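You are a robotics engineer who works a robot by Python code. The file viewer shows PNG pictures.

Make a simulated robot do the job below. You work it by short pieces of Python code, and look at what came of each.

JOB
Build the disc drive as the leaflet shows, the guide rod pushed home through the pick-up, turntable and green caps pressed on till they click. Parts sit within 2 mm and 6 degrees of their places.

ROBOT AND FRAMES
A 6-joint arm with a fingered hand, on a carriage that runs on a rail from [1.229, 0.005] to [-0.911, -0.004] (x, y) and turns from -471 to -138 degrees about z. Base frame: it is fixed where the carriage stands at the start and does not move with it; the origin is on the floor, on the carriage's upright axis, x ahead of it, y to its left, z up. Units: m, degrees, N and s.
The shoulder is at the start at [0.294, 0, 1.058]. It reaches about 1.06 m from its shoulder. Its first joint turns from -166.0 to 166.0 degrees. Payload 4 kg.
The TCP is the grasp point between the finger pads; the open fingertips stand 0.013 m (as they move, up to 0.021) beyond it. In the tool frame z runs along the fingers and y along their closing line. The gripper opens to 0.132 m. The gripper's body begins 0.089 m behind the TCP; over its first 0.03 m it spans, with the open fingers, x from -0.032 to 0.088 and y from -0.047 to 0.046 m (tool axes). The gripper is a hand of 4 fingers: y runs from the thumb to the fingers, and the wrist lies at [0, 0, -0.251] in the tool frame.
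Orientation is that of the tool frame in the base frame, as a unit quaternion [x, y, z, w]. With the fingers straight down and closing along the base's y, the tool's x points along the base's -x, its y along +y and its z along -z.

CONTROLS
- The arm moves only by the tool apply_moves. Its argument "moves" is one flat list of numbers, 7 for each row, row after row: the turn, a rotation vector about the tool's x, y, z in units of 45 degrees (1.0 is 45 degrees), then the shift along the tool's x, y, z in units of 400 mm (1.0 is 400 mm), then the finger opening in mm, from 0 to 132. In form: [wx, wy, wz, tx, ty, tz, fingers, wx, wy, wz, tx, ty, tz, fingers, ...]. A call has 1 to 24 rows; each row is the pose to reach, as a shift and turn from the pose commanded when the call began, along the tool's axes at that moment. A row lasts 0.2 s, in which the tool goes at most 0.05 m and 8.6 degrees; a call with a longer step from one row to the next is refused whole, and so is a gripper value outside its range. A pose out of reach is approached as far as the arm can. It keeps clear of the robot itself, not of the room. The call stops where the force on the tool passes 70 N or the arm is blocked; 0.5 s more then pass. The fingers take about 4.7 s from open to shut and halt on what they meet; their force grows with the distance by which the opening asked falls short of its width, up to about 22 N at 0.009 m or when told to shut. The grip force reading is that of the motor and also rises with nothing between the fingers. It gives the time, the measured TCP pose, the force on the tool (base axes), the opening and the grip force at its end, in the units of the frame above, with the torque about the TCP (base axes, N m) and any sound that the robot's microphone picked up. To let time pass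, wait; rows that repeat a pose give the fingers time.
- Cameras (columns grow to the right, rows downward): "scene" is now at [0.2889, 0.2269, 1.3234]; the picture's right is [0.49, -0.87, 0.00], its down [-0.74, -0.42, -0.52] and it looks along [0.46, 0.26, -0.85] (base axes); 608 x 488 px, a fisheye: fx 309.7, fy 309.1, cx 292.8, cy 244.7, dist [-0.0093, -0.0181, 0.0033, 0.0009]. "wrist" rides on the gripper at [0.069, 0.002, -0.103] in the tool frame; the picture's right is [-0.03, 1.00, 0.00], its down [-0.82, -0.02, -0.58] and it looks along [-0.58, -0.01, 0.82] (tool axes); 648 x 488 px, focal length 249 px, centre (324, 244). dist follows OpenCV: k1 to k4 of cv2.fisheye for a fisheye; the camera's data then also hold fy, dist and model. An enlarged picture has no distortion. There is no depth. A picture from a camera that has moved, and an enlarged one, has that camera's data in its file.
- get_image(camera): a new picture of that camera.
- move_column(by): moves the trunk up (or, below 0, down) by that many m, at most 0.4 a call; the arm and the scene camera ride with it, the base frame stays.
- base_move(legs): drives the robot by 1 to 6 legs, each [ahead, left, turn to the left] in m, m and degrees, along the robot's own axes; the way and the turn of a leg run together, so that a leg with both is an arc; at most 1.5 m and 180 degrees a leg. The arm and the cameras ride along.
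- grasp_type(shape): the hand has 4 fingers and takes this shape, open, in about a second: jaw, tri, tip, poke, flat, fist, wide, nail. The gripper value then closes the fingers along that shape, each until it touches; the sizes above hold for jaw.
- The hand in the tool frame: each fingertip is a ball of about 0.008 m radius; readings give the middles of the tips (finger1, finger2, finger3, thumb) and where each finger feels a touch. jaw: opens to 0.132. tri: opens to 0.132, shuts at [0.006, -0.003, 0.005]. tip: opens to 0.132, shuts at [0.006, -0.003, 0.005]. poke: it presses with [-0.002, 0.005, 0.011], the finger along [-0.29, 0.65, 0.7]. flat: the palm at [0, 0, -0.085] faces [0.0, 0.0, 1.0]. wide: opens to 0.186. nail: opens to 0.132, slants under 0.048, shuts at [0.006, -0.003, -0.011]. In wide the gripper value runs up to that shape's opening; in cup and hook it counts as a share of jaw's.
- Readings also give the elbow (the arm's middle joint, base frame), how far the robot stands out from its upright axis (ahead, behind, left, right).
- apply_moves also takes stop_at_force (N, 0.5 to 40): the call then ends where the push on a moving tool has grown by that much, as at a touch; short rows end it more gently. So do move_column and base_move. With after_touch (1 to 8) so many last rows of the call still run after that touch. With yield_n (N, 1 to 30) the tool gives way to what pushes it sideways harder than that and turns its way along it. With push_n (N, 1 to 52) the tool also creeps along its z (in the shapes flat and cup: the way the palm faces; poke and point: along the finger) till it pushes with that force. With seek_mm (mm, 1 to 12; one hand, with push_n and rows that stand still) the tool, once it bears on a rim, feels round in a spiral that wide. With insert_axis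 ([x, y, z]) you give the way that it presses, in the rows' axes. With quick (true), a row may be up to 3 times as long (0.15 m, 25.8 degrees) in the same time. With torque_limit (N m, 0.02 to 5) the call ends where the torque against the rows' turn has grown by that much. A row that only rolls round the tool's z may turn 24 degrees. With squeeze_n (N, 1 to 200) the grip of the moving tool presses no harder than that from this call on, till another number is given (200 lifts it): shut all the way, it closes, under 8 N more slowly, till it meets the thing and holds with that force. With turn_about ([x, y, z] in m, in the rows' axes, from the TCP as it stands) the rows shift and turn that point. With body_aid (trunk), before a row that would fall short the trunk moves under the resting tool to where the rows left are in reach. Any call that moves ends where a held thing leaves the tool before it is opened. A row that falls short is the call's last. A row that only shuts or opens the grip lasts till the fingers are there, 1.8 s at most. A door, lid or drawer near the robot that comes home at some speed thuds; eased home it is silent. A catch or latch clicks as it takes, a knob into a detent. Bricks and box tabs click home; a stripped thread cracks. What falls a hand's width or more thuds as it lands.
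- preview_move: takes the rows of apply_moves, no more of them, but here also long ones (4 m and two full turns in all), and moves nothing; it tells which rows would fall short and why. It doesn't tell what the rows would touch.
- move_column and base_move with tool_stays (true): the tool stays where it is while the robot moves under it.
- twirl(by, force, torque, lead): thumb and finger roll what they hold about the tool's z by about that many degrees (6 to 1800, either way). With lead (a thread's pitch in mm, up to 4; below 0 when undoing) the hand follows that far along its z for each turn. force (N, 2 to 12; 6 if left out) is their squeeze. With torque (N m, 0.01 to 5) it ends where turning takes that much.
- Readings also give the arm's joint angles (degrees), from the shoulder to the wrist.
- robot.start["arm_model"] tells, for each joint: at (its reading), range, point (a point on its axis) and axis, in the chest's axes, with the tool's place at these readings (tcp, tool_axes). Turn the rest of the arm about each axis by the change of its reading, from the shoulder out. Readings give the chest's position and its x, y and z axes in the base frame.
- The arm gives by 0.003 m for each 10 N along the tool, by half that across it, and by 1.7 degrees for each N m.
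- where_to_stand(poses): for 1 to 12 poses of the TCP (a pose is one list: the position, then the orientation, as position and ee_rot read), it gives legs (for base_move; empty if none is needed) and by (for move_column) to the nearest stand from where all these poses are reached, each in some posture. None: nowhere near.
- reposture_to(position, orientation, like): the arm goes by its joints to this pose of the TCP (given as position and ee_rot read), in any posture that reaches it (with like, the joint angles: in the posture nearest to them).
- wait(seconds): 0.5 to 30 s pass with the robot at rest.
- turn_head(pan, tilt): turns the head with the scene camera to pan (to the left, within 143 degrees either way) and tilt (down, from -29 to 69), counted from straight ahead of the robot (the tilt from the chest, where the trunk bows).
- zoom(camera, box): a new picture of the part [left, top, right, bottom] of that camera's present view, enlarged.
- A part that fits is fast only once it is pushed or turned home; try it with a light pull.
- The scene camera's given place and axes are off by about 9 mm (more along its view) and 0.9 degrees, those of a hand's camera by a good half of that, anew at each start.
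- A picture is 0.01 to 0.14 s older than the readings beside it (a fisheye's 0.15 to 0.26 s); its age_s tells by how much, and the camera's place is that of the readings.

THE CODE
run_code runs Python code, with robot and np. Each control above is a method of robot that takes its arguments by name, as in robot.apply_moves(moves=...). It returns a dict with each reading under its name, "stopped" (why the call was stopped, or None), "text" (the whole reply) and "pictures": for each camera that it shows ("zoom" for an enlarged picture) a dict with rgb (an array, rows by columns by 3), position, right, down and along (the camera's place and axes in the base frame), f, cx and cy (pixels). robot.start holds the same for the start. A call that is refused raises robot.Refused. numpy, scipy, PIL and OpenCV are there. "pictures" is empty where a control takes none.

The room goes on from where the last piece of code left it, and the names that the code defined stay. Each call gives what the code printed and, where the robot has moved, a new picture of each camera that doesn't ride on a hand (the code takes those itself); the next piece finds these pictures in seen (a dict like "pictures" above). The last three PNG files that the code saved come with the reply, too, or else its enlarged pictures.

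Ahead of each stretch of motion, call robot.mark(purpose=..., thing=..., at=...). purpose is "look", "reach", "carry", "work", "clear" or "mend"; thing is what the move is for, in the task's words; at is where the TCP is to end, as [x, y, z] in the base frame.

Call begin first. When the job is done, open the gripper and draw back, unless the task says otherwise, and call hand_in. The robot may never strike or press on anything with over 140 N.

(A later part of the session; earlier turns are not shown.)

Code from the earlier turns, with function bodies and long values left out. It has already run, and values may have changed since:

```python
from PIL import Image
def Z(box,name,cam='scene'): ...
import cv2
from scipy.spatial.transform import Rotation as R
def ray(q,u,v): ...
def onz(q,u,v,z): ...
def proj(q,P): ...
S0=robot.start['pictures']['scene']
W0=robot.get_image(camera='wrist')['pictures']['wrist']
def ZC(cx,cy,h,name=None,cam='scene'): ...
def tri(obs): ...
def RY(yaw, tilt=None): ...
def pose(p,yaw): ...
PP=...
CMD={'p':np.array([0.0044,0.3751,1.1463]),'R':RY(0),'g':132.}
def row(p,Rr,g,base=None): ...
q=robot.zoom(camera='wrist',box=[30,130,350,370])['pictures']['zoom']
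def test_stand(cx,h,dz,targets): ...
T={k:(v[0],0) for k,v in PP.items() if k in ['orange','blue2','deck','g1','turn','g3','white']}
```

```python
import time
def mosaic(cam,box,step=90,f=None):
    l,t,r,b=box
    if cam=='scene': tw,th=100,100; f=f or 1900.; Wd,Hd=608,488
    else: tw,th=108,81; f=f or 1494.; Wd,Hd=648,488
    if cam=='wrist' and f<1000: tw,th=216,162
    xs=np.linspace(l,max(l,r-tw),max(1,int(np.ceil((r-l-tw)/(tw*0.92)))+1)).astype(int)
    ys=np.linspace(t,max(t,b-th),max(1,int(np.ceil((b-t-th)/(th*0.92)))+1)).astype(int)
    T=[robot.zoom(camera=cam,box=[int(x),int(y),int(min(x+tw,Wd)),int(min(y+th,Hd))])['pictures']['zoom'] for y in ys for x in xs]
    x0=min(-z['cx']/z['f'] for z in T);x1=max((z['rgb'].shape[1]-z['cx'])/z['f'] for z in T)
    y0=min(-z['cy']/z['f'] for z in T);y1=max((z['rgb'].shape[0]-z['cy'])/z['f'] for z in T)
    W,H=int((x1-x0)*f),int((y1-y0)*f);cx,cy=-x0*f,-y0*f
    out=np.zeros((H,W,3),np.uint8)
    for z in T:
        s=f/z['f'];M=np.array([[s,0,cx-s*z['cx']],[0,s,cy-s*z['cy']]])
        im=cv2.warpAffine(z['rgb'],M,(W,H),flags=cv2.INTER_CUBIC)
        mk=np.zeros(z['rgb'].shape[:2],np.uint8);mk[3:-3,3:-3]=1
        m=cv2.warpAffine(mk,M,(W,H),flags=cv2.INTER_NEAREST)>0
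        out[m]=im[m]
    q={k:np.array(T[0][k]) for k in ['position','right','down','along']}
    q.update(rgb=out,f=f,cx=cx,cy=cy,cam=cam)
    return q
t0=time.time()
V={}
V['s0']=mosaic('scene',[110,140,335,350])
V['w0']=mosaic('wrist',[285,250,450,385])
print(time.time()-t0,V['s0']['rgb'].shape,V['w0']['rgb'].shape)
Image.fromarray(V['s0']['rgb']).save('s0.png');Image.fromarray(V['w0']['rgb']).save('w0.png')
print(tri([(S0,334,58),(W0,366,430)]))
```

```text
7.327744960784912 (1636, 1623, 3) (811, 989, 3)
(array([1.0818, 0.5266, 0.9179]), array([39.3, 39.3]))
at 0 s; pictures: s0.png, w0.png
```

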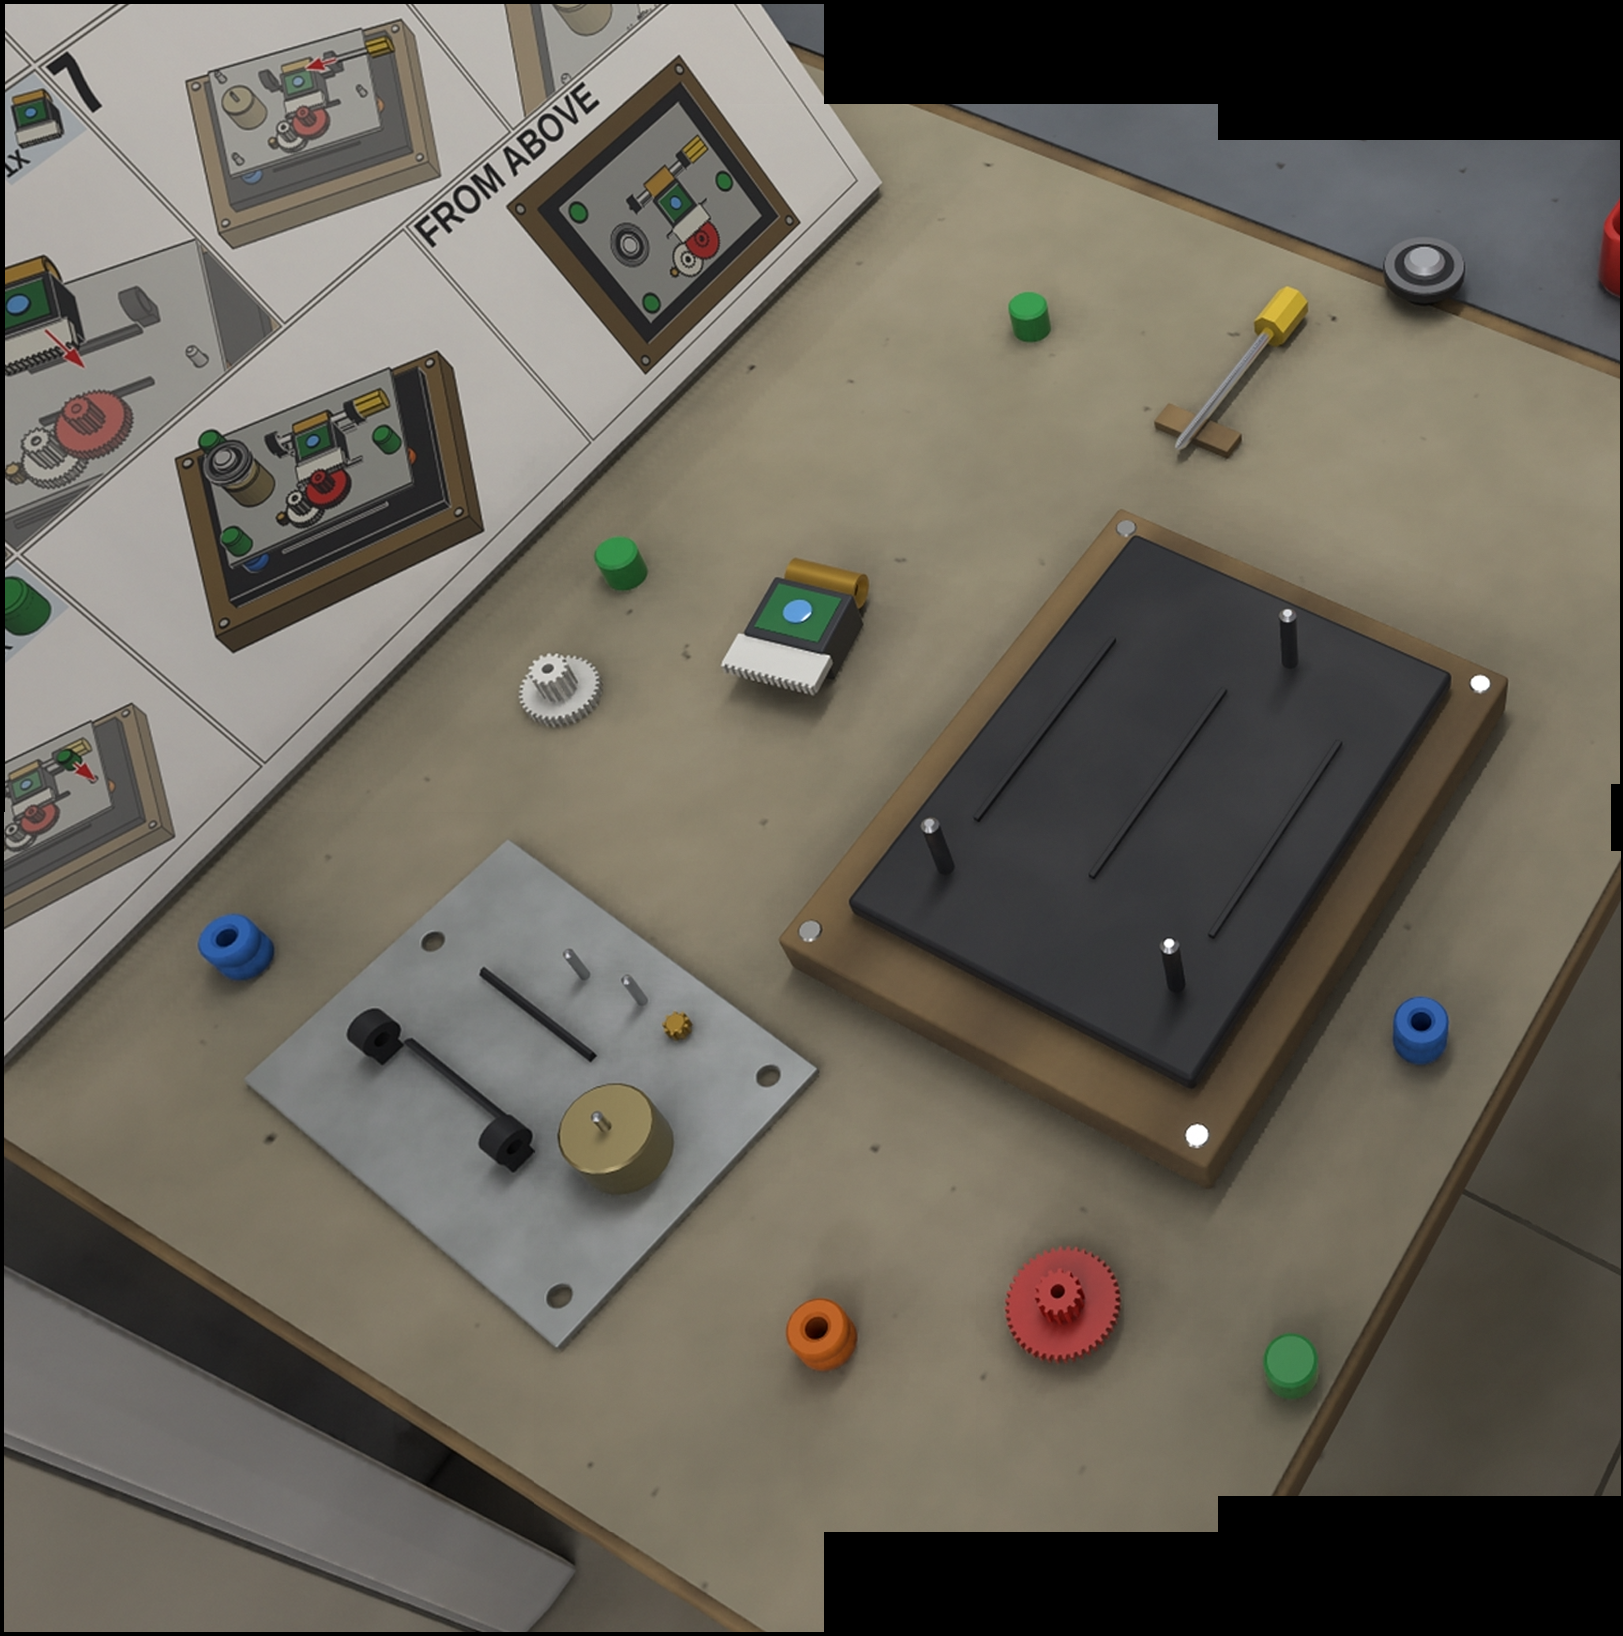

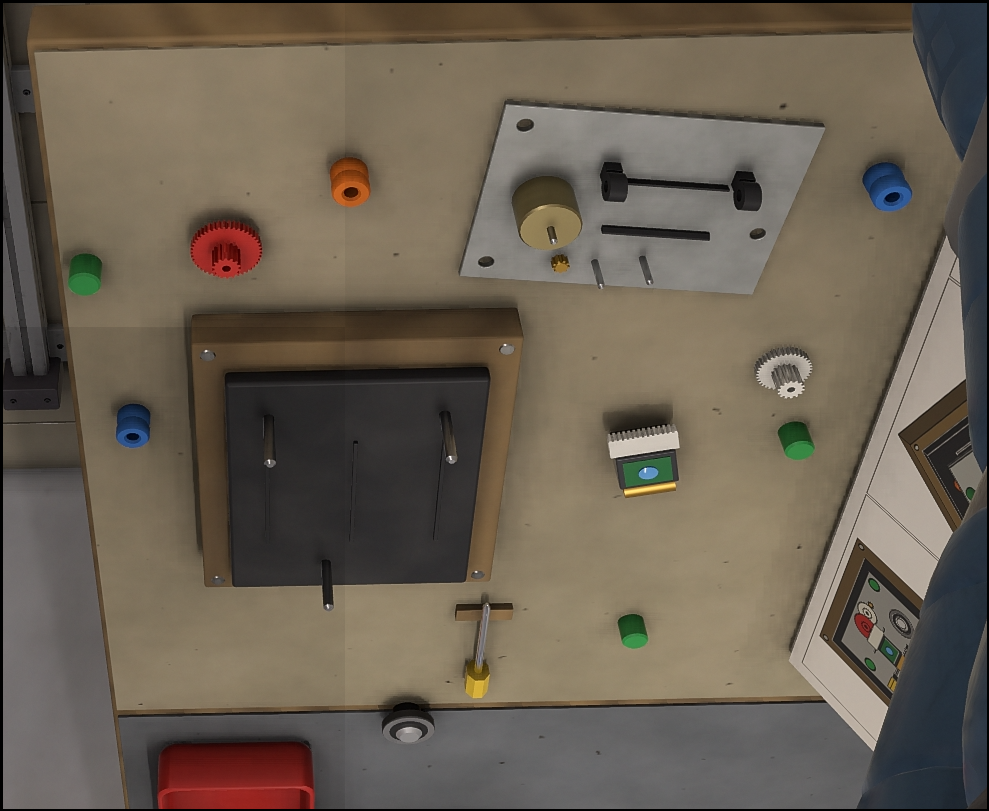

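```python
LAST={}
def show(r,extra=''):
    global LAST
    LAST=r
    Rm=R.from_quat(r['ee_rot']);e=(Rm*R.from_quat([0,1,0,0]).inv()).as_euler('zyx',degrees=True)
    print(extra,'t',r['time_s'],'p',np.array(r['position']),'yaw,ry,rx',np.round(e,2),'F',r['force'],'T',r['wrist_torque'],'open',r['opening'],'gf',r['gripper_force'],'stopped',r['stopped'])
    known={'time_s','position','ee_rot','force','wrist_torque','opening','gripper_force','shape','fingertips','joint angles','elbow','trunk travel left (down, up)','robot x, y, heading','stands out','chest position','chest axes','head pan, tilt'}
    for l in r['text'].split('\n'):
        if l.split(':')[0] not in known: print('    |',l)
    return r
V['w0']['tcp']=(np.array(robot.start['position']),R.from_quat(robot.start['ee_rot']))
robot.mark(purpose='reach',thing='orange damper',at=[0.346,0.416,0.825])
r=show(robot.base_move(legs=[[-0.09,0,0],[0,0,15]]))
print(r['text'])
if not r['stopped']:
    r=show(robot.move_column(by=-0.1));print(r['text'])
```

```text
t 2.1 p [-0.1793  0.363   1.147 ] yaw,ry,rx [14.7   0.11 -0.01] F [0.2, 0.4, -0.1] T [-0.02, -0.01, 0.01] open 0.1321 gf 0.0 stopped None
time_s: 2.1
position: [-0.1793, 0.363, 1.147]
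ee_rot: [-0.128, 0.992, 0.0, -0.001]
force: [0.2, 0.4, -0.1]
wrist_torque: [-0.02, -0.01, 0.01]
opening: 0.1321
gripper_force: 0.0
shape: jaw
fingertips: [[0.0182, 0.0738, 0.0051], [-0.0181, 0.0744, 0.0052], [-0.0171, -0.0733, 0.0049], [0.0185, -0.0738, 0.0049]]
joint angles: [-127.8, 8.5, 0.0, 98.8, 0.0, 72.8, 37.8]
elbow: [0.1171, 0.1376, 1.4727]
trunk travel left (down, up): [-0.373, 0.255]
robot x, y, heading: [-0.0858, -0.0025, 14.9]
stands out: [1.53, 1.052, 0.457, 0.515]
chest position: [0.197, 0.0754, 1.0581]
chest axes: [[0.9668, 0.2555, 0.0], [-0.2555, 0.9668, 0.0], [0.0, 0.0, 1.0]]
head pan, tilt: [29.4, 58.5]
 t 3.9 p [-0.1779  0.3611  1.0469] yaw,ry,rx [14.7   0.11 -0.01] F [0.9, 1.3, 0.3] T [-0.02, 0.03, -0.03] open 0.1321 gf 0.0 stopped None
time_s: 3.9
position: [-0.1779, 0.3611, 1.0469]
ee_rot: [-0.128, 0.992, 0.0, -0.001]
force: [0.9, 1.3, 0.3]
wrist_torque: [-0.02, 0.03, -0.03]
opening: 0.1321
gripper_force: 0.0
shape: jaw
fingertips: [[0.0182, 0.0738, 0.0051], [-0.0181, 0.0744, 0.0052], [-0.0171, -0.0733, 0.0049], [0.0185, -0.0738, 0.0049]]
joint angles: [-129.9, 10.4, 0.0, 96.3, 0.0, 73.3, 39.9]
elbow: [0.1212, 0.1465, 1.3672]
trunk travel left (down, up): [-0.273, 0.355]
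robot x, y, heading: [-0.0858, -0.0025, 14.9]
stands out: [1.53, 1.052, 0.457, 0.516]
chest position: [0.2194, 0.0807, 0.9591]
chest axes: [[0.9667, 0.2558, 0.0], [-0.2558, 0.9667, 0.0], [0.0, 0.0, 1.0]]
head pan, tilt: [29.4, 58.5]
at 4 s; pictures: scene
```

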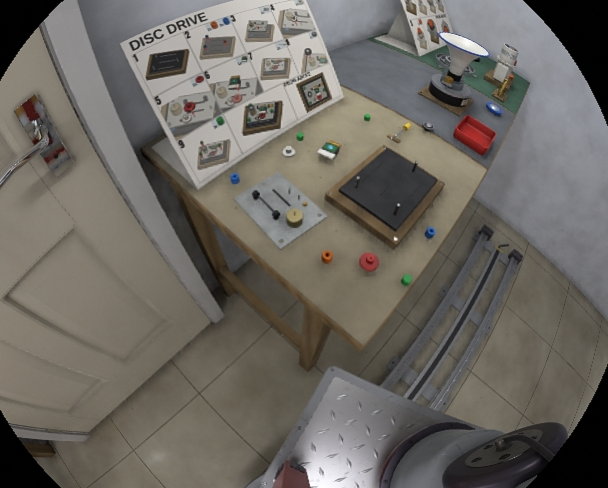

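```python
V['s1']=mosaic('scene',[220,100,455,295],f=2100.)
Image.fromarray(V['s1']['rgb']).save('s1.png');print(V['s1']['position'])
from scipy.interpolate import CubicSpline,PchipInterpolator
CMD={'p':np.array(LAST['position']),'R':RY(14.8),'g':132.,'yaw':14.8}
def plan(wps,vmax=0.04,wmax=8.0,smooth=True):
    # wps: list of (p,yaw,g); returns list of (p,yaw,g) rows along a rounded path
    P=np.array([list(CMD['p'])+[CMD['yaw'],CMD['g']]]+[list(p)+[y,g] for p,y,g in wps],float)
    d=np.maximum(np.linalg.norm(np.diff(P[:,:3],axis=0),axis=1)/vmax,abs(np.diff(P[:,3]))/wmax)
    d=np.maximum(d,1e-3)
    s=np.r_[0,np.cumsum(d)]
    ss=np.linspace(0,s[-1],2001)
    if smooth and len(P)>2: Q=PchipInterpolator(s,P)(ss)
    else: Q=np.stack([np.interp(ss,s,P[:,i]) for i in range(5)],1)
    dd=np.maximum(np.linalg.norm(np.diff(Q[:,:3],axis=0),axis=1)/vmax,abs(np.diff(Q[:,3]))/wmax)+1e-9
    L=np.r_[0,np.cumsum(dd)];n=max(1,int(np.ceil(L[-1]-1e-4)))
    Q=np.stack([np.interp(np.linspace(0,L[-1],n+1)[1:],L,Q[:,i]) for i in range(5)],1)
    return [(q[:3],q[3],q[4]) for q in Q]
ch=np.array([0.2200,0.0795,0.9585]);Rh=R.from_euler('z',14.8,degrees=True)
def old2new(p): return ch+Rh.apply(np.array(p)-[0.2941,0.001,1.0575])
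w1,w2,w3=old2new([0.1,0.41,1.21]),old2new([0.3,0.44,1.22]),old2new([0.5,0.38,1.2])
print(w1,w2,w3)
wp=[(w1,-10,110),(w2,-55,90),(w3,-100,70),([0.38,0.42,1.02],-145,60),([0.385,0.425,0.97],-180,50)]
rows=plan(wp);print(len(rows))
mv=[]
for p,y,g in rows[1::2]: mv+=row(p,RY(y),g)
print(robot.preview_move(moves=mv)['text'])
```

```text
[0.156  0.2983 1.2243]
[-0.0721  0.4253  1.111 ] [0.1136 0.5054 1.121 ] [0.3223 0.4985 1.101 ]
25
would fall short: row 12 (row 12: joint 6 at its end (1 is at the shoulder); short by 0.003 m and 41.0 degrees; another posture of the arm reaches the last pose; with body_aid the robot looks for a place from which the rows are in reach)
fingertips at the last pose, as now bent (base frame): [[0.412, 0.353, 0.975], [0.376, 0.348, 0.975], [0.356, 0.494, 0.975], [0.391, 0.499, 0.975]]
at 4 s; pictures: scene, s1.png
```

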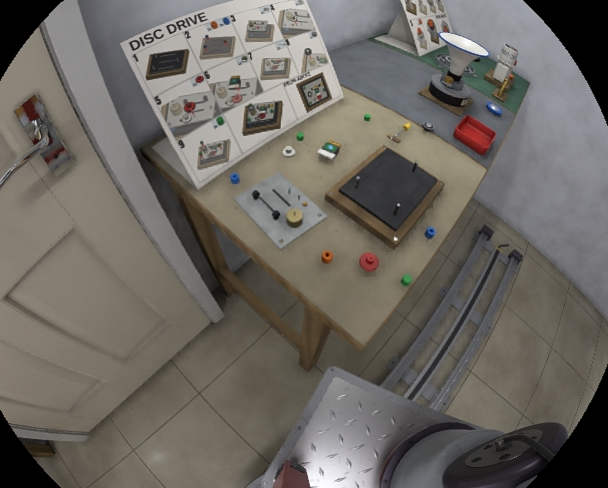

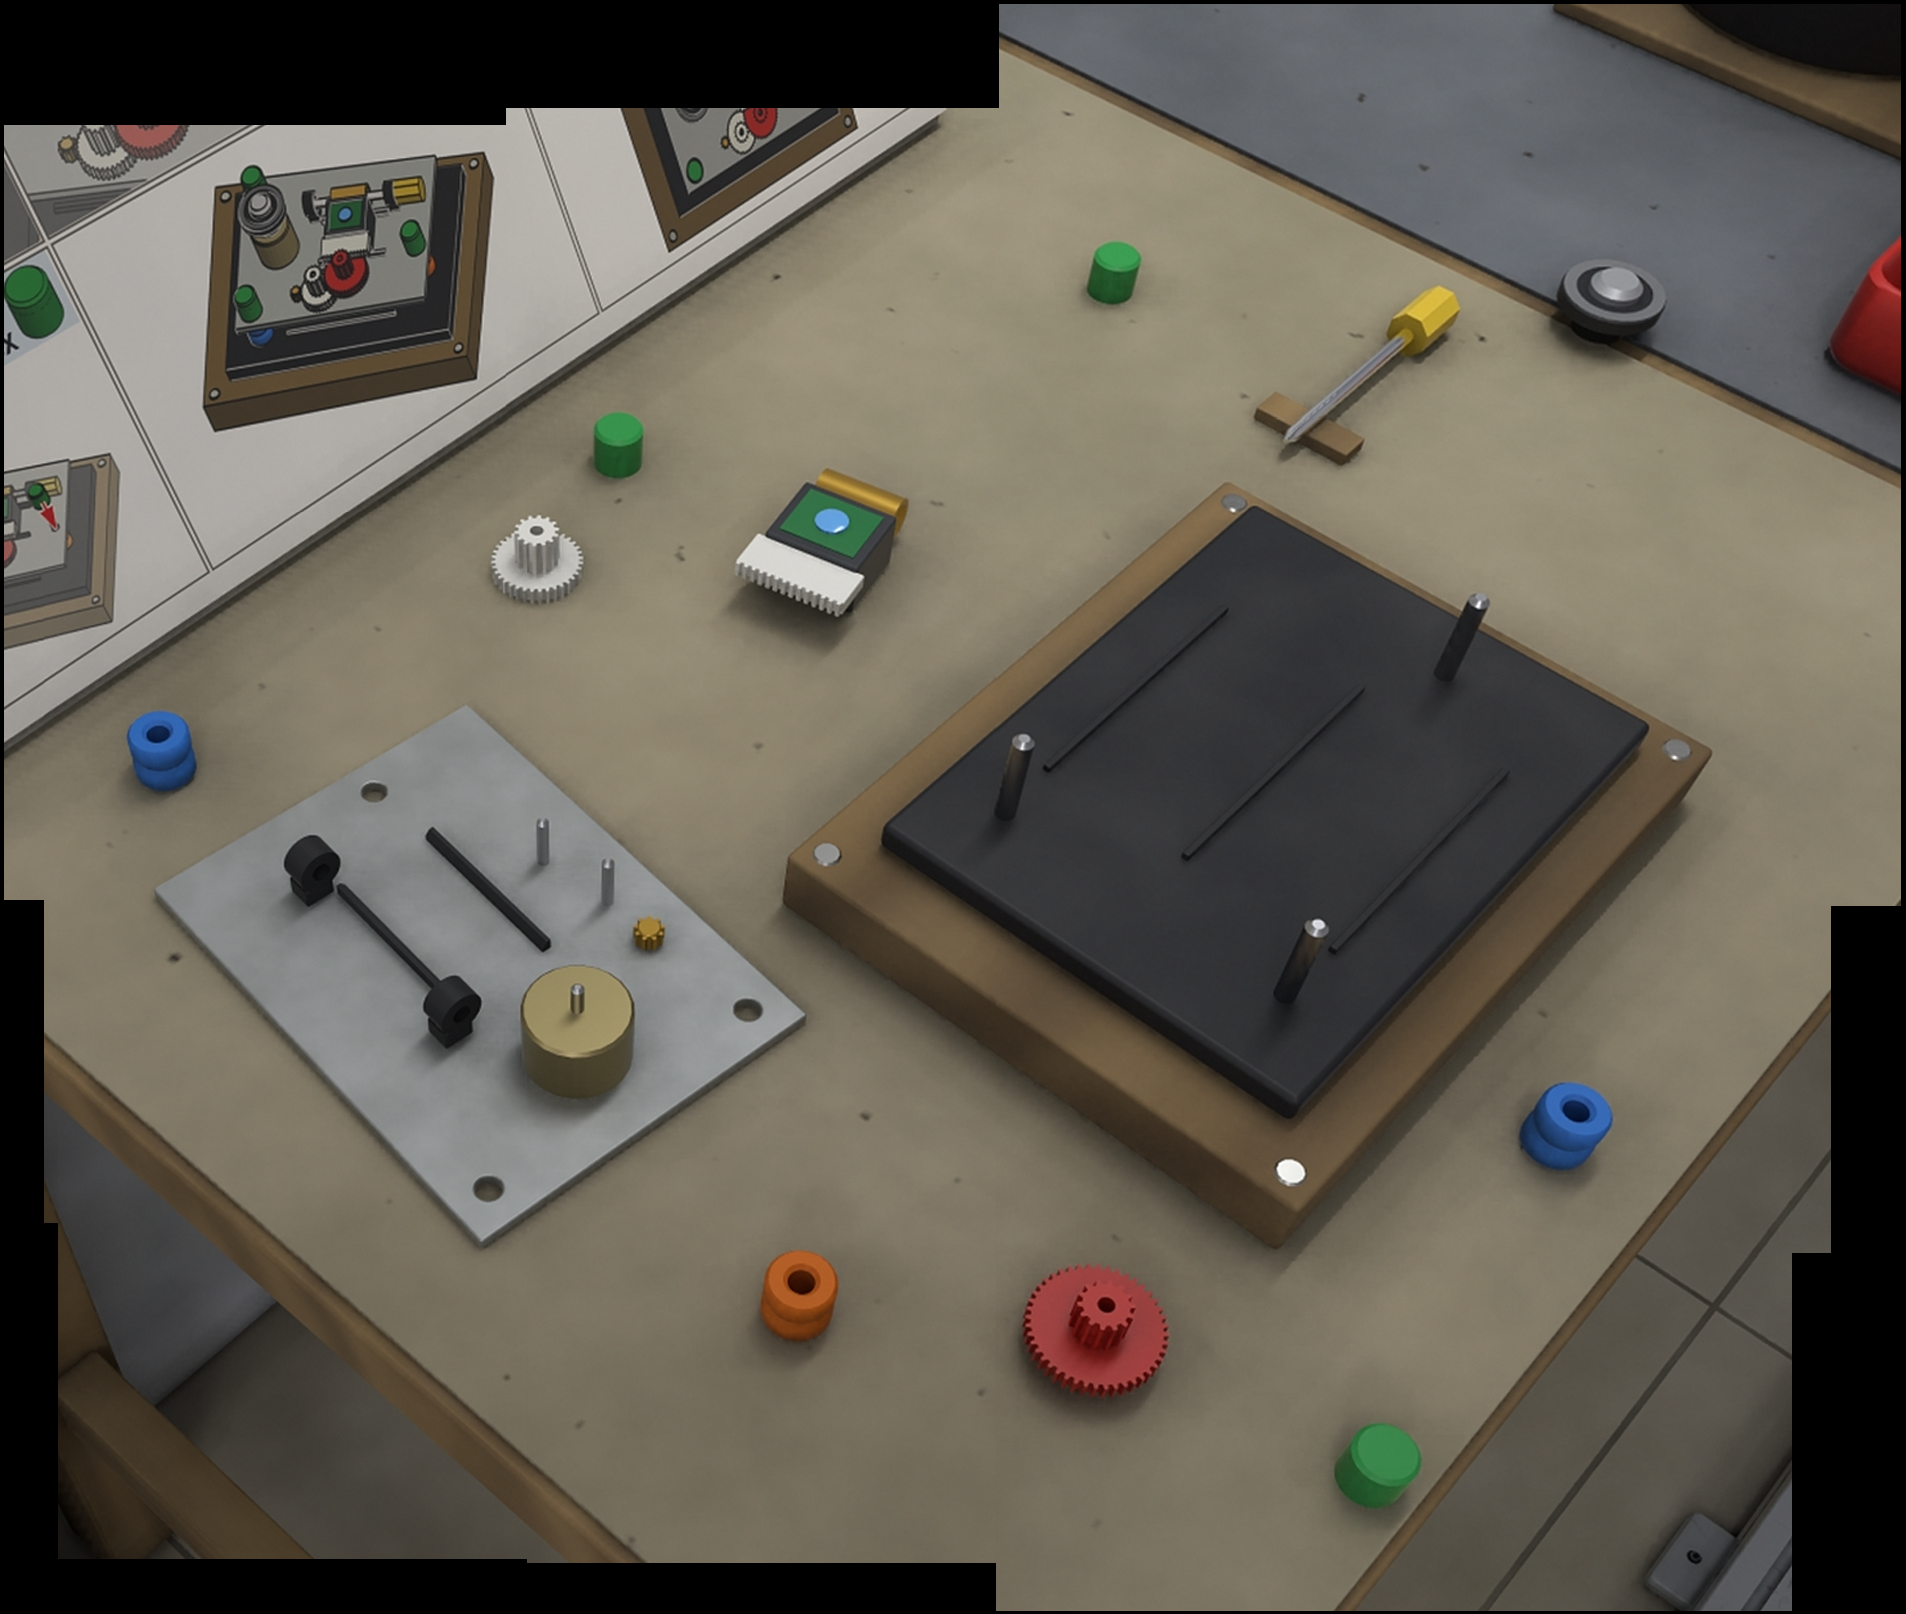

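```python
def go(wps,vmax=0.04,wmax=8.0,hold=0,quiet=False,smooth=True,**kw):
    rows=plan(wps,vmax,wmax,smooth);rows+= [rows[-1]]*hold
    while rows:
        chunk,rows=rows[:20],rows[20:]
        mv=[]
        for p,y,g in chunk: mv+=row(p,RY(y),g)
        r=robot.apply_moves(moves=mv,**kw)
        p,y,g=chunk[-1]
        CMD.update(p=np.array(p),R=RY(y),yaw=y,g=g)
        if r['stopped']:
            CMD['p']=np.array(r['position']);break
    show(r);print('   cmd',CMD['p'],CMD['yaw'])
    return r
r=show(robot.grasp_type(shape='tri'));print(r['fingertips'])
r=go([(w1,-10,110),(w2,-50,90),(w3,-90,70),([0.385,0.44,1.04],-110,60)])
print(r['text']);print(r['pictures'].keys())
Image.fromarray(robot.get_image(camera='wrist')['pictures']['wrist']['rgb']).save('w.png')
```

```text
t 4.8 p [-0.1777  0.3612  1.0466] yaw,ry,rx [14.7   0.11 -0.01] F [-0.1, -0.2, 0.3] T [0.02, 0.04, 0.01] open 0.1321 gf 0.0 stopped None
[[0.0182, 0.0738, 0.0051], [-0.0181, 0.0744, 0.0052], [-0.0171, -0.0733, 0.0049], [0.0185, -0.0738, 0.0049]]
 t 8.7 p [0.3842 0.4426 1.0415] yaw,ry,rx [-110.2    -0.35    0.1 ] F [-0.2, 1.5, 1.3] T [0.02, 0.04, 0.02] open 0.0584 gf 0.0 stopped None
    | joints allow a turn about the tool's z of: [80.0, -250.0]
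   cmd [0.385 0.44  1.04 ] -110.0
time_s: 8.7
position: [0.3842, 0.4426, 1.0415]
ee_rot: [0.82, 0.572, 0.003, 0.001]
force: [-0.2, 1.5, 1.3]
wrist_torque: [0.02, 0.04, 0.02]
opening: 0.0584
gripper_force: 0.0
shape: tri
fingertips: [[0.0182, 0.0368, 0.0038], [-0.0177, 0.0374, 0.004], [-0.0183, -0.037, 0.0048], [0.0174, -0.0366, 0.0048]]
joint angles: [-50.6, -1.3, 0.0, 111.3, -0.2, 69.8, 85.6]
elbow: [0.2307, 0.1077, 1.3825]
joints allow a turn about the tool's z of: [80.0, -250.0]
trunk travel left (down, up): [-0.273, 0.355]
robot x, y, heading: [-0.0858, -0.0025, 14.9]
stands out: [1.53, 1.052, 0.392, 0.516]
chest position: [0.2194, 0.0807, 0.9591]
chest axes: [[0.9667, 0.2559, 0.0], [-0.2559, 0.9667, 0.0], [0.0, 0.0, 1.0]]
head pan, tilt: [29.4, 58.5]
dict_keys([])
at 9 s; pictures: scene, w.png
```

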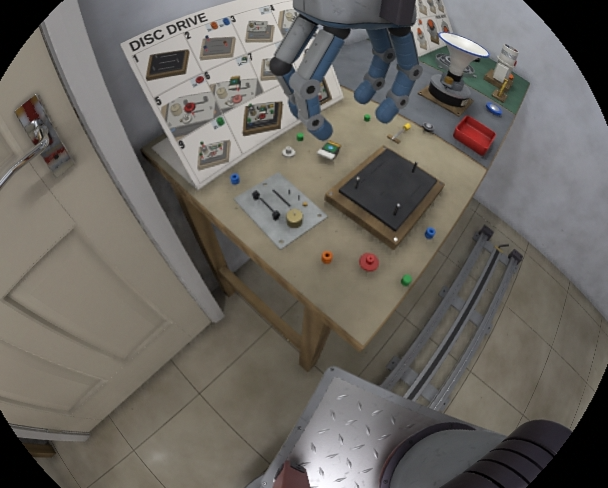

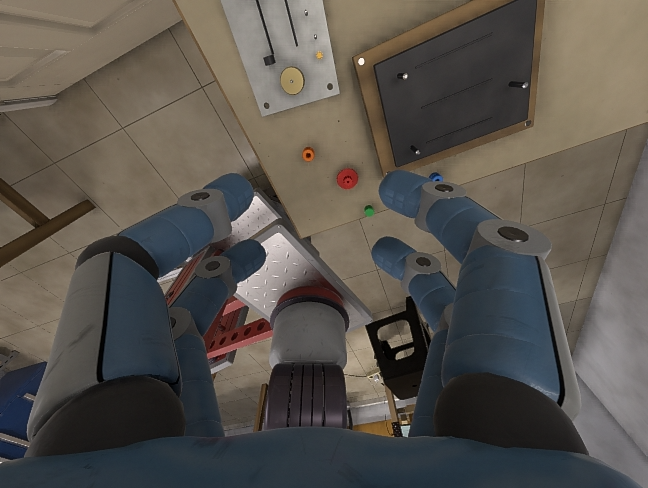

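```python
def wview(name,box,f=None):
    q=mosaic('wrist',box,f=f);q['tcp']=(np.array(LAST['position']),R.from_quat(LAST['ee_rot']));q['cmd']=(CMD['p'].copy(),CMD['R']);q['tips']=np.array(LAST['fingertips']);q['j']=LAST['joint angles']
    V[name]=q;Image.fromarray(q['rgb']).save(name+'.png');return q
q=wview('w1',[230,0,545,225])
_=ZC(350,85,85,'hand')
```

```text
at 9 s; pictures: w1.png, hand.png
```

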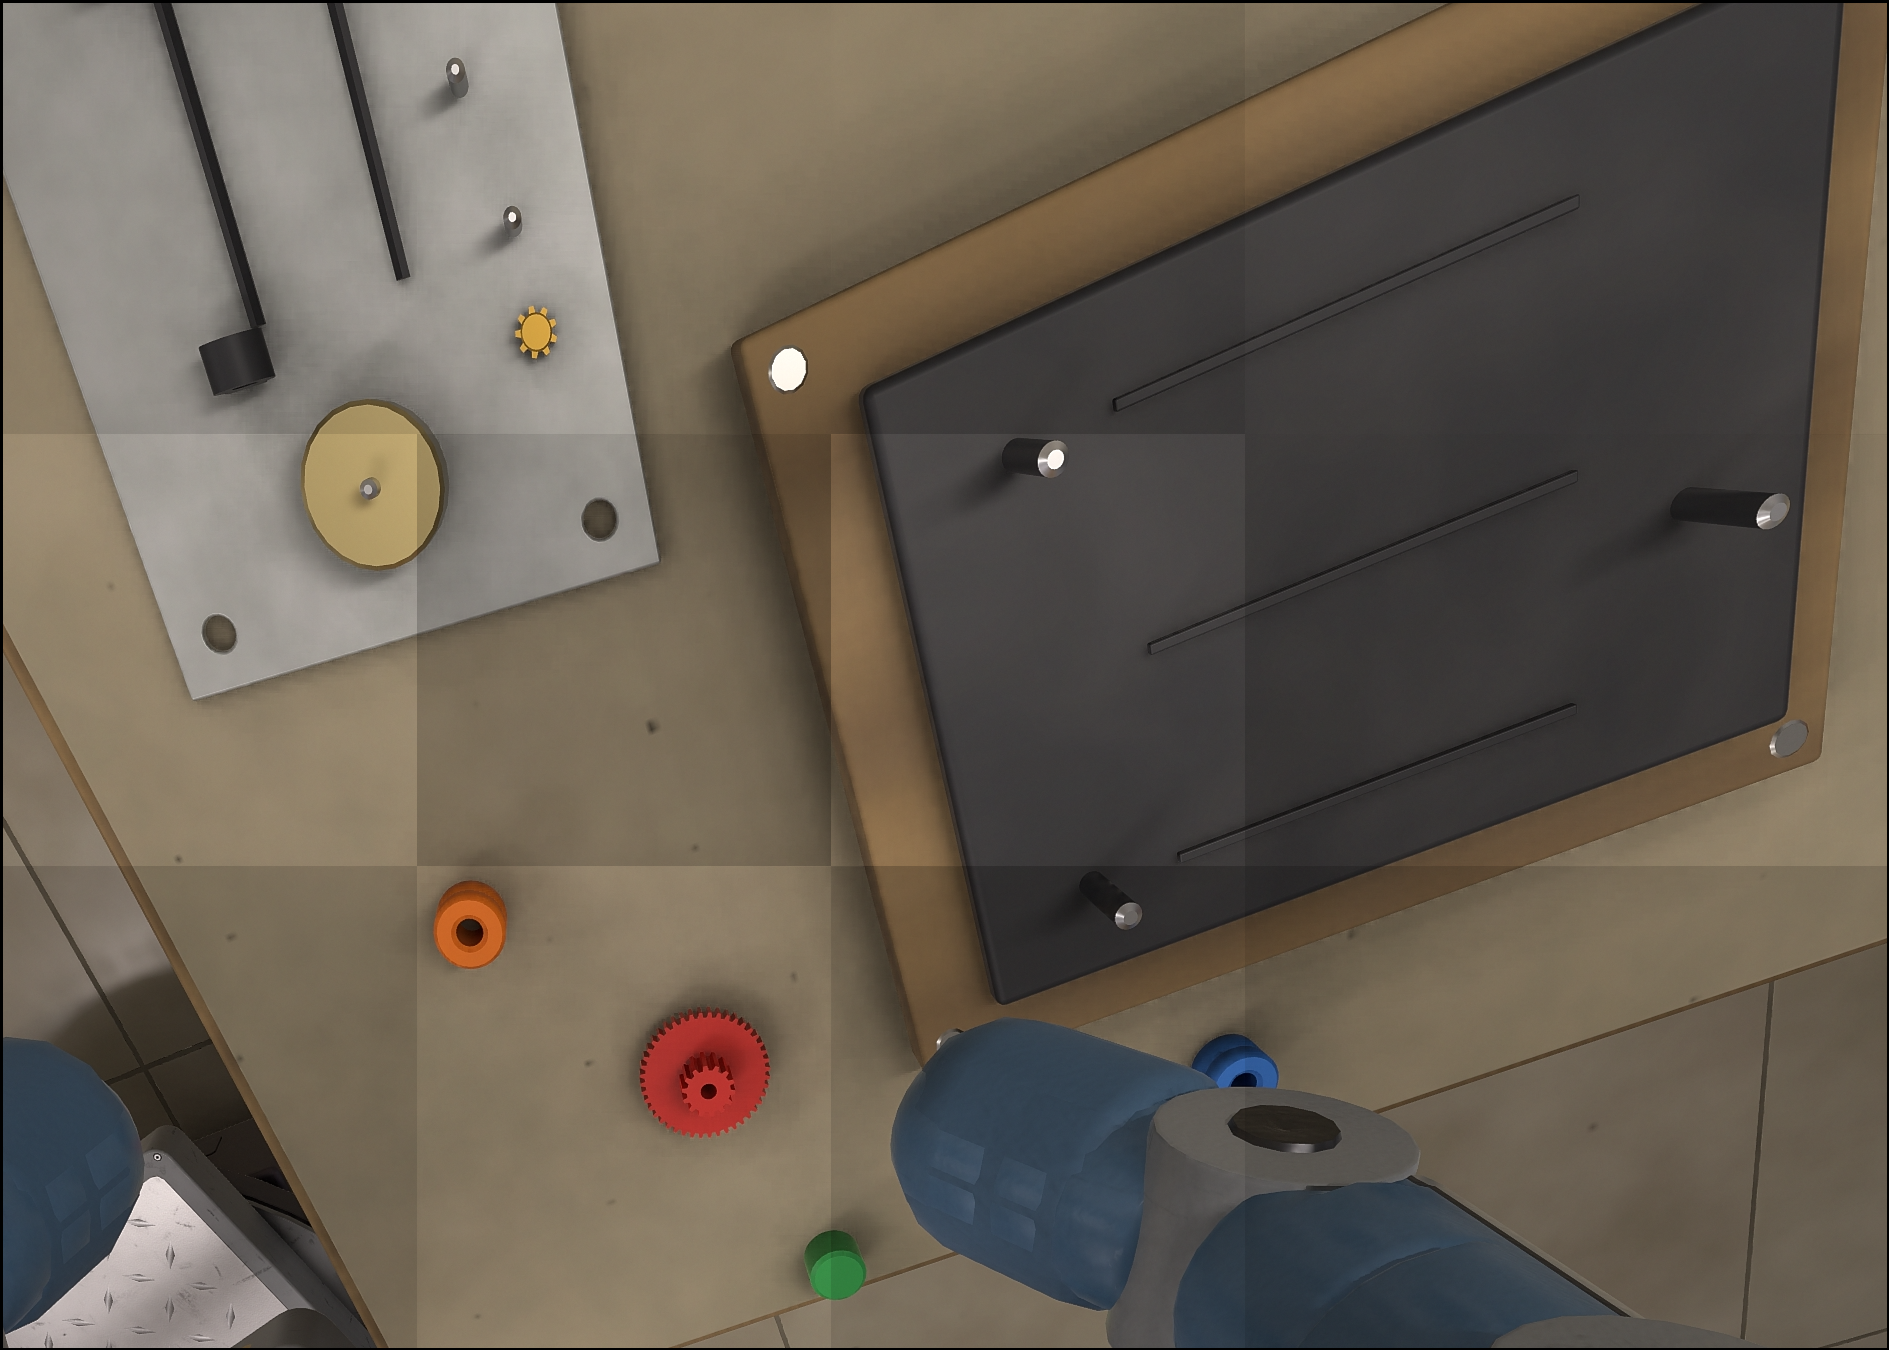

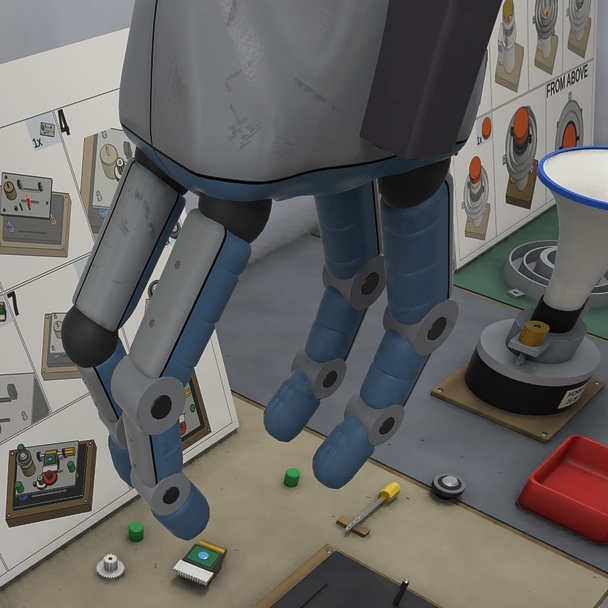

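```python
OBS={
's0':dict(postA=(1169,944),postB=(929,824),postC=(1287,614),s1=(1196.5,1135),s2=(809.5,930),s3=(1126,527),s4=(1480,683),blue1=(1421,1020),blue2=(226,936),orange=(816,1327),red=(1057.5,1291.5),g1=(1290,1358),g2=(617,553),g3=(1028,305),white=(547.5,668.5),lens=(797,611),hA=(768,1075),hB=(559,1295),hC=(432.5,940.5),spindle=(596,1116),pin1=(627,979),pin2=(568,953),pinion=(676,1023),d1=(818,1069),d2=(557,1346),d3=(246,1079),d4=(508,841),turn=(1424,259),rodtip=(1177,450),k1=(874,1148),k2=(269,1138),k3=(751,368),k4=(1333,318),k5=(590,1464),k6=(983,1376),k7=(629,611),k8=(763,822)),
's1':dict(postA=(1318,926),postB=(1023,740),postC=(1479,600),s1=(1290.5,1171),s2=(827,853),s3=(1234,502),s4=(1676.5,748),blue1=(1576,1110),blue2=(158,733),orange=(801,1280),red=(1106.5,1304.5),g1=(1385,1453),g2=(618,429),g3=(1117,255),white=(536.5,530.5),lens=(832,520.5),hA=(748,1009.5),hB=(488.5,1188),hC=(374,791),spindle=(577.5,988),pin1=(608,862),pin2=(542.5,821),pinion=(649,928),d1=(806,1016),d2=(482,1241),d3=(154,889),d4=(467,705),turn=(1617,279),rodtip=(1285,441),k1=(866,1115.5),k2=(174,957.5),k3=(776,277),k4=(1481,338),k5=(507,1377),k6=(981,1392),k7=(618,500.5),k8=(758,745.5)),
'w0':dict(postA=(269.5,463),postB=(451.5,459),postC=(328.5,606.5),s1=(208,355.5),s2=(506.5,349.5),s3=(477.5,575),s4=(217.5,580.5),blue1=(132.5,437),blue2=(892,197.5),orange=(351,193),red=(226.5,268.5),g1=(84.5,283),g2=(799,448),g3=(634.5,639),white=(791,389.5),lens=(648.5,472.5),hA=(486,261.5),hB=(525,125),hC=(757.5,234),k2=(783,106),k3=(799,547.5),k1=(396,254),turn=(408,735)),
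'w1':dict(postA=(1129,916),postB=(1055.5,459),postC=(1778,511),s2=(789,369.5),s4=(1790.5,738),orange=(469.5,934),red=(708.5,1091),g1=(837.5,1277),hA=(599.5,519),hB=(219,633.5),spindle=(368,489.5),pin1=(512,217),pin2=(455,69),pinion=(536,331.5),d1=(659,561),d2=(193,699),k1=(652,727),k5=(178.5,859),k6=(589,1063.5))}
from scipy.optimize import least_squares
for k,q in V.items():
    q.setdefault('p0',np.array(q['position']));q.setdefault('R0',R.from_matrix(np.array([q['right'],q['down'],q['along']]).T))
PT={}
LEVEL=[['postA','postB','postC'],['s1','s2','s3','s4'],['hA','hB','hC','d1','d2','d3','d4'],['k%d'%i for i in range(1,30)],['blue1','blue2','orange'],['g1','g2','g3']]
MOUNT={'scene':np.zeros(6),'wrist':np.zeros(6)}
def BA(verbose=True):
    vs=list(OBS)
    for v in vs:
        q=V[v];q.setdefault('p0',np.array(q['position']));q.setdefault('R0',R.from_matrix(np.array([q['right'],q['down'],q['along']]).T))
    names=sorted({n for v in vs for n in OBS[v] if sum(n in OBS[w] for w in vs)>=2})
    for n in names:
        if n not in PT: PT[n]=tri([(V[v],*OBS[v][n]) for v in vs if n in OBS[v]])[0]
    ix={n:i for i,n in enumerate(names)}
    x0=np.r_[MOUNT['scene'],MOUNT['wrist'],np.concatenate([V[v].get('e',np.zeros(6)) for v in vs]),np.concatenate([PT[n] for n in names])]
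    def campose(x,i):
        q=V[vs[i]];m=x[:6] if q['cam']=='scene' else x[6:12];e=x[12+6*i:18+6*i]
        Re=R.from_rotvec(e[3:]);piv=q['tcp'][0] if 'tcp' in q else q['p0']
        return piv+Re.apply(q['p0']+q['R0'].apply(m[:3])-piv)+e[:3],Re*q['R0']*R.from_rotvec(m[3:])
    def res(x,det=False):
        P=x[12+6*len(vs):].reshape(-1,3);o=[x[:3]/0.007,x[3:6]/0.012,x[6:9]/0.004,x[9:12]/0.007];D={}
        for i,v in enumerate(vs):
            q=V[v];p,Rc=campose(x,i);e=x[12+6*i:18+6*i]
            o+=[e[:3]/0.001,e[3:]/0.003]
            ns=[n for n in OBS[v] if n in ix]
            c=Rc.inv().apply(P[[ix[n] for n in ns]]-p)
            d=c[:,:2]/c[:,2:]*q['f']+[q['cx'],q['cy']]-np.array([OBS[v][n] for n in ns])
            o.append(d.ravel()/0.8);D[v]=dict(zip(ns,d))
        for g in LEVEL:
            z=P[[ix[n] for n in g if n in ix],2]
            if len(z)>1:o.append((z-z.mean())/0.0001)
        return D if det else np.concatenate(o)
    s=least_squares(res,x0,x_scale=0.001,loss='soft_l1',f_scale=2.);x=s.x
    MOUNT['scene'],MOUNT['wrist']=x[:6],x[6:12]
    for n in names: PT[n]=x[12+6*len(vs):].reshape(-1,3)[ix[n]]
    D=res(x,True)
    for i,v in enumerate(vs):
        p,Rc=campose(x,i);M=Rc.as_matrix();V[v].update(position=p,right=M[:,0],down=M[:,1],along=M[:,2],e=x[12+6*i:18+6*i])
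        if verbose: print(v,'e',np.round(V[v]['e'][:3]*1000,2),np.round(np.degrees(V[v]['e'][3:]),2),'rms',np.round(np.sqrt(np.mean(np.square(list(D[v].values())))),2),{n:np.round(d,1).tolist() for n,d in D[v].items() if np.abs(d).max()>1.5})
    for c in MOUNT: print(c,np.round(MOUNT[c][:3]*1000,2),np.round(np.degrees(MOUNT[c][3:]),2))
    C=np.linalg.inv(s.jac.T@s.jac);print('sd wrist mount',np.round(np.sqrt(np.diag(C))[6:9]*1000,2))
BA()
for n in PT: print(n,np.round(PT[n]*1000,1))
for a,b in [('A','B'),('A','C'),('B','C')]: print(np.linalg.norm(PT['post'+a]-PT['post'+b]),np.linalg.norm(PT['h'+a]-PT['h'+b]))
```

```text
s0 e [-0.22 -0.32  0.14] [ 0.04 -0.03 -0.01] rms 0.43 {'g1': [-0.2, 1.6]}
s1 e [ 0.31  0.47 -0.3 ] [-0.05  0.03 -0.01] rms 0.42 {}
w0 e [-0.05  0.01  0.26] [ 0.08 -0.03  0.09] rms 0.47 {}
w1 e [-0.03 -0.15 -0.09] [-0.01  0.01 -0.02] rms 0.47 {'g1': [0.2, -1.7]}
scene [ 2.44 -4.19 21.47] [-0.05  0.11  0.4 ]
wrist [ 0.48  3.05 -1.18] [-0.29  0.8  -0.06]
sd wrist mount [1.88 2.97 3.41]
blue1 [513.8 327.1 819.9]
blue2 [369.8 642.9 819.9]
d1 [422.  472.5 809. ]
d2 [325.4 484.  809. ]
d3 [340.8 612.8 809.1]
d4 [437.2 601.4 809.1]
g1 [413.7 312.1 817.5]
g2 [536.5 640.1 817.4]
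g3 [698.1 585.6 817.4]
hA [413.6 483.4 809.1]
hB [336.1 492.5 809.1]
hC [400.1 597.3 809.1]
k1 [411.1 444.9 806.5]
k2 [331.2 595.2 806.5]
k3 [632.1 663.1 806.5]
k4 [755.6 491.  806.5]
k5 [306.4 457.4 806.5]
k6 [373.5 382.1 806.5]
k7 [524.6 628.9 806.5]
k8 [481.1 538.8 806.5]
lens [543.1 568.3 823.7]
orange [361.1 423.2 819.9]
pin1 [414.5 529.7 823.9]
pin2 [412.8 549.8 824. ]
pinion [412.7 514.3 813.8]
postA [485.4 389.4 856.3]
postB [485.1 467.5 856.3]
postC [596.6 416.9 856.3]
red [398.5 372.4 824.2]
rodtip [668.7 504.4 812. ]
s1 [452.3 363.2 824.9]
s2 [452.  493.3 824.9]
s3 [622.3 494.1 824.9]
s4 [622.6 364.  824.9]
spindle [376.6 503.7 834. ]
turn [783.4 468.7 822.5]
white [488.2 625.4 820.6]
0.07810993150680523 0.0780617389545708
0.1145577873935275 0.11470798887030076
0.12244595154470518 0.12272723254529706
at 9 s; pictures: none, as the robot has not moved
```

```python
q=wview('f1',[185,160,445,290])
print(q['cx'],q['cy'])
Rt=q['tcp'][1];print(Rt.inv().apply(q['position']-q['tcp'][0]),(Rt.inv().as_matrix()@np.array([q['right'],q['down'],q['along']]).T).T)
for k in ['w0','w1']:
    w=V[k];Rt=w['tcp'][1];print(Rt.inv().apply(w['p0']-w['tcp'][0]),(Rt.inv()*w['R0']).as_rotvec(degrees=True))
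w=dict(V['w1']);w.update(cx=q['cx'],cy=q['cy'])
im=q['rgb'].copy()
def sph(w,c,r):
    d=c-w['position'];L=np.linalg.norm(d);d/=L;a=np.cross(d,[0.3,0.5,0.1]);a/=np.linalg.norm(a);b=np.cross(d,a);t=np.linspace(0,2*np.pi,60)[:,None]
    return proj(w,c-d*r*r/L+r*np.sqrt(1-r*r/L/L)*(a*np.cos(t)+b*np.sin(t)))
def poly(im,uv,col=(255,255,0),closed=False): cv2.polylines(im,[np.round(np.asarray(uv)*16).astype(np.int32)],closed,col,1,cv2.LINE_AA,4)
for t in q['tips']:
    poly(im,sph(w,q['tcp'][0]+q['tcp'][1].apply(t),0.008))
Image.fromarray(im).save('f1.png')
```

```text
833.9441804430762 504.9662003881936
[ 0.0695  0.0022 -0.104 ] [[-0.0228  0.9998  0.0018]
 [-0.8153 -0.0176 -0.5788]
 [-0.5786 -0.0145  0.8155]]
[ 0.0691  0.0028 -0.1031] [-27.47   -28.035   88.3049]
[ 0.0695  0.0022 -0.104 ] [-27.3831 -28.1663  88.0945]
at 9 s; pictures: f1.png
```

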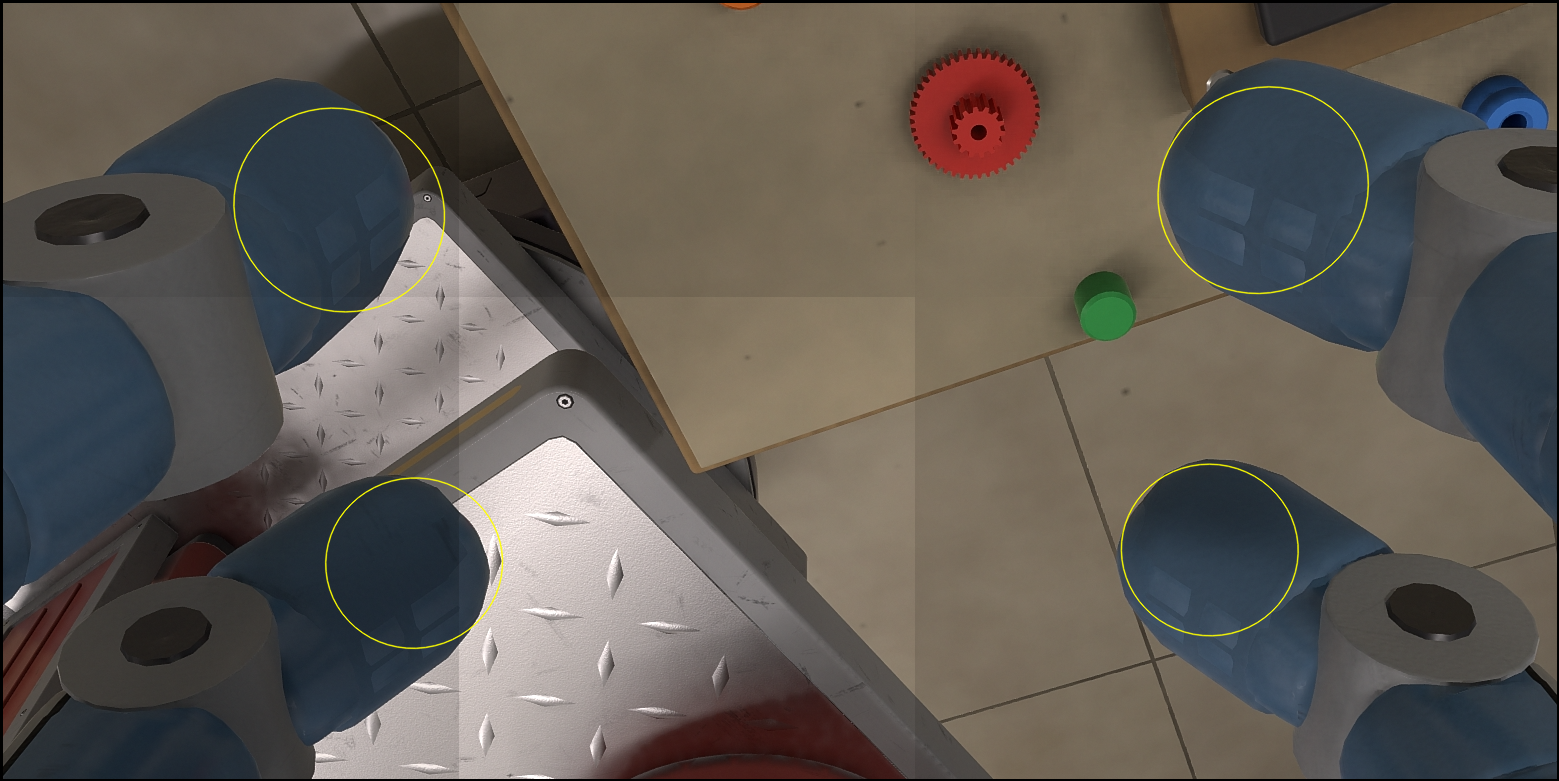

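```python
def fixS(q):
    for k in ['position','right','down','along']: q[k]=V['s1'][k]
    return q
SC=fixS(dict(seen['scene']))
def szoom(P,h=30,name=None):
    u,v=proj(SC,np.array(P));u=np.clip(u,h,608-h);v=np.clip(v,h,488-h)
    q=fixS(ZC(u,v,h,name));q['cam']='scene';return q
f1=V['f1']
tw=f1['tcp'][0]+f1['tcp'][1].apply(f1['tips'])
hs=fixS(mosaic('scene',[285,55,405,155],f=2200.))
im=hs['rgb'].copy()
for t in tw: poly(im,sph(hs,t,0.008))
Image.fromarray(im).save('hs.png')
```

```text
at 9 s; pictures: hs.png
```

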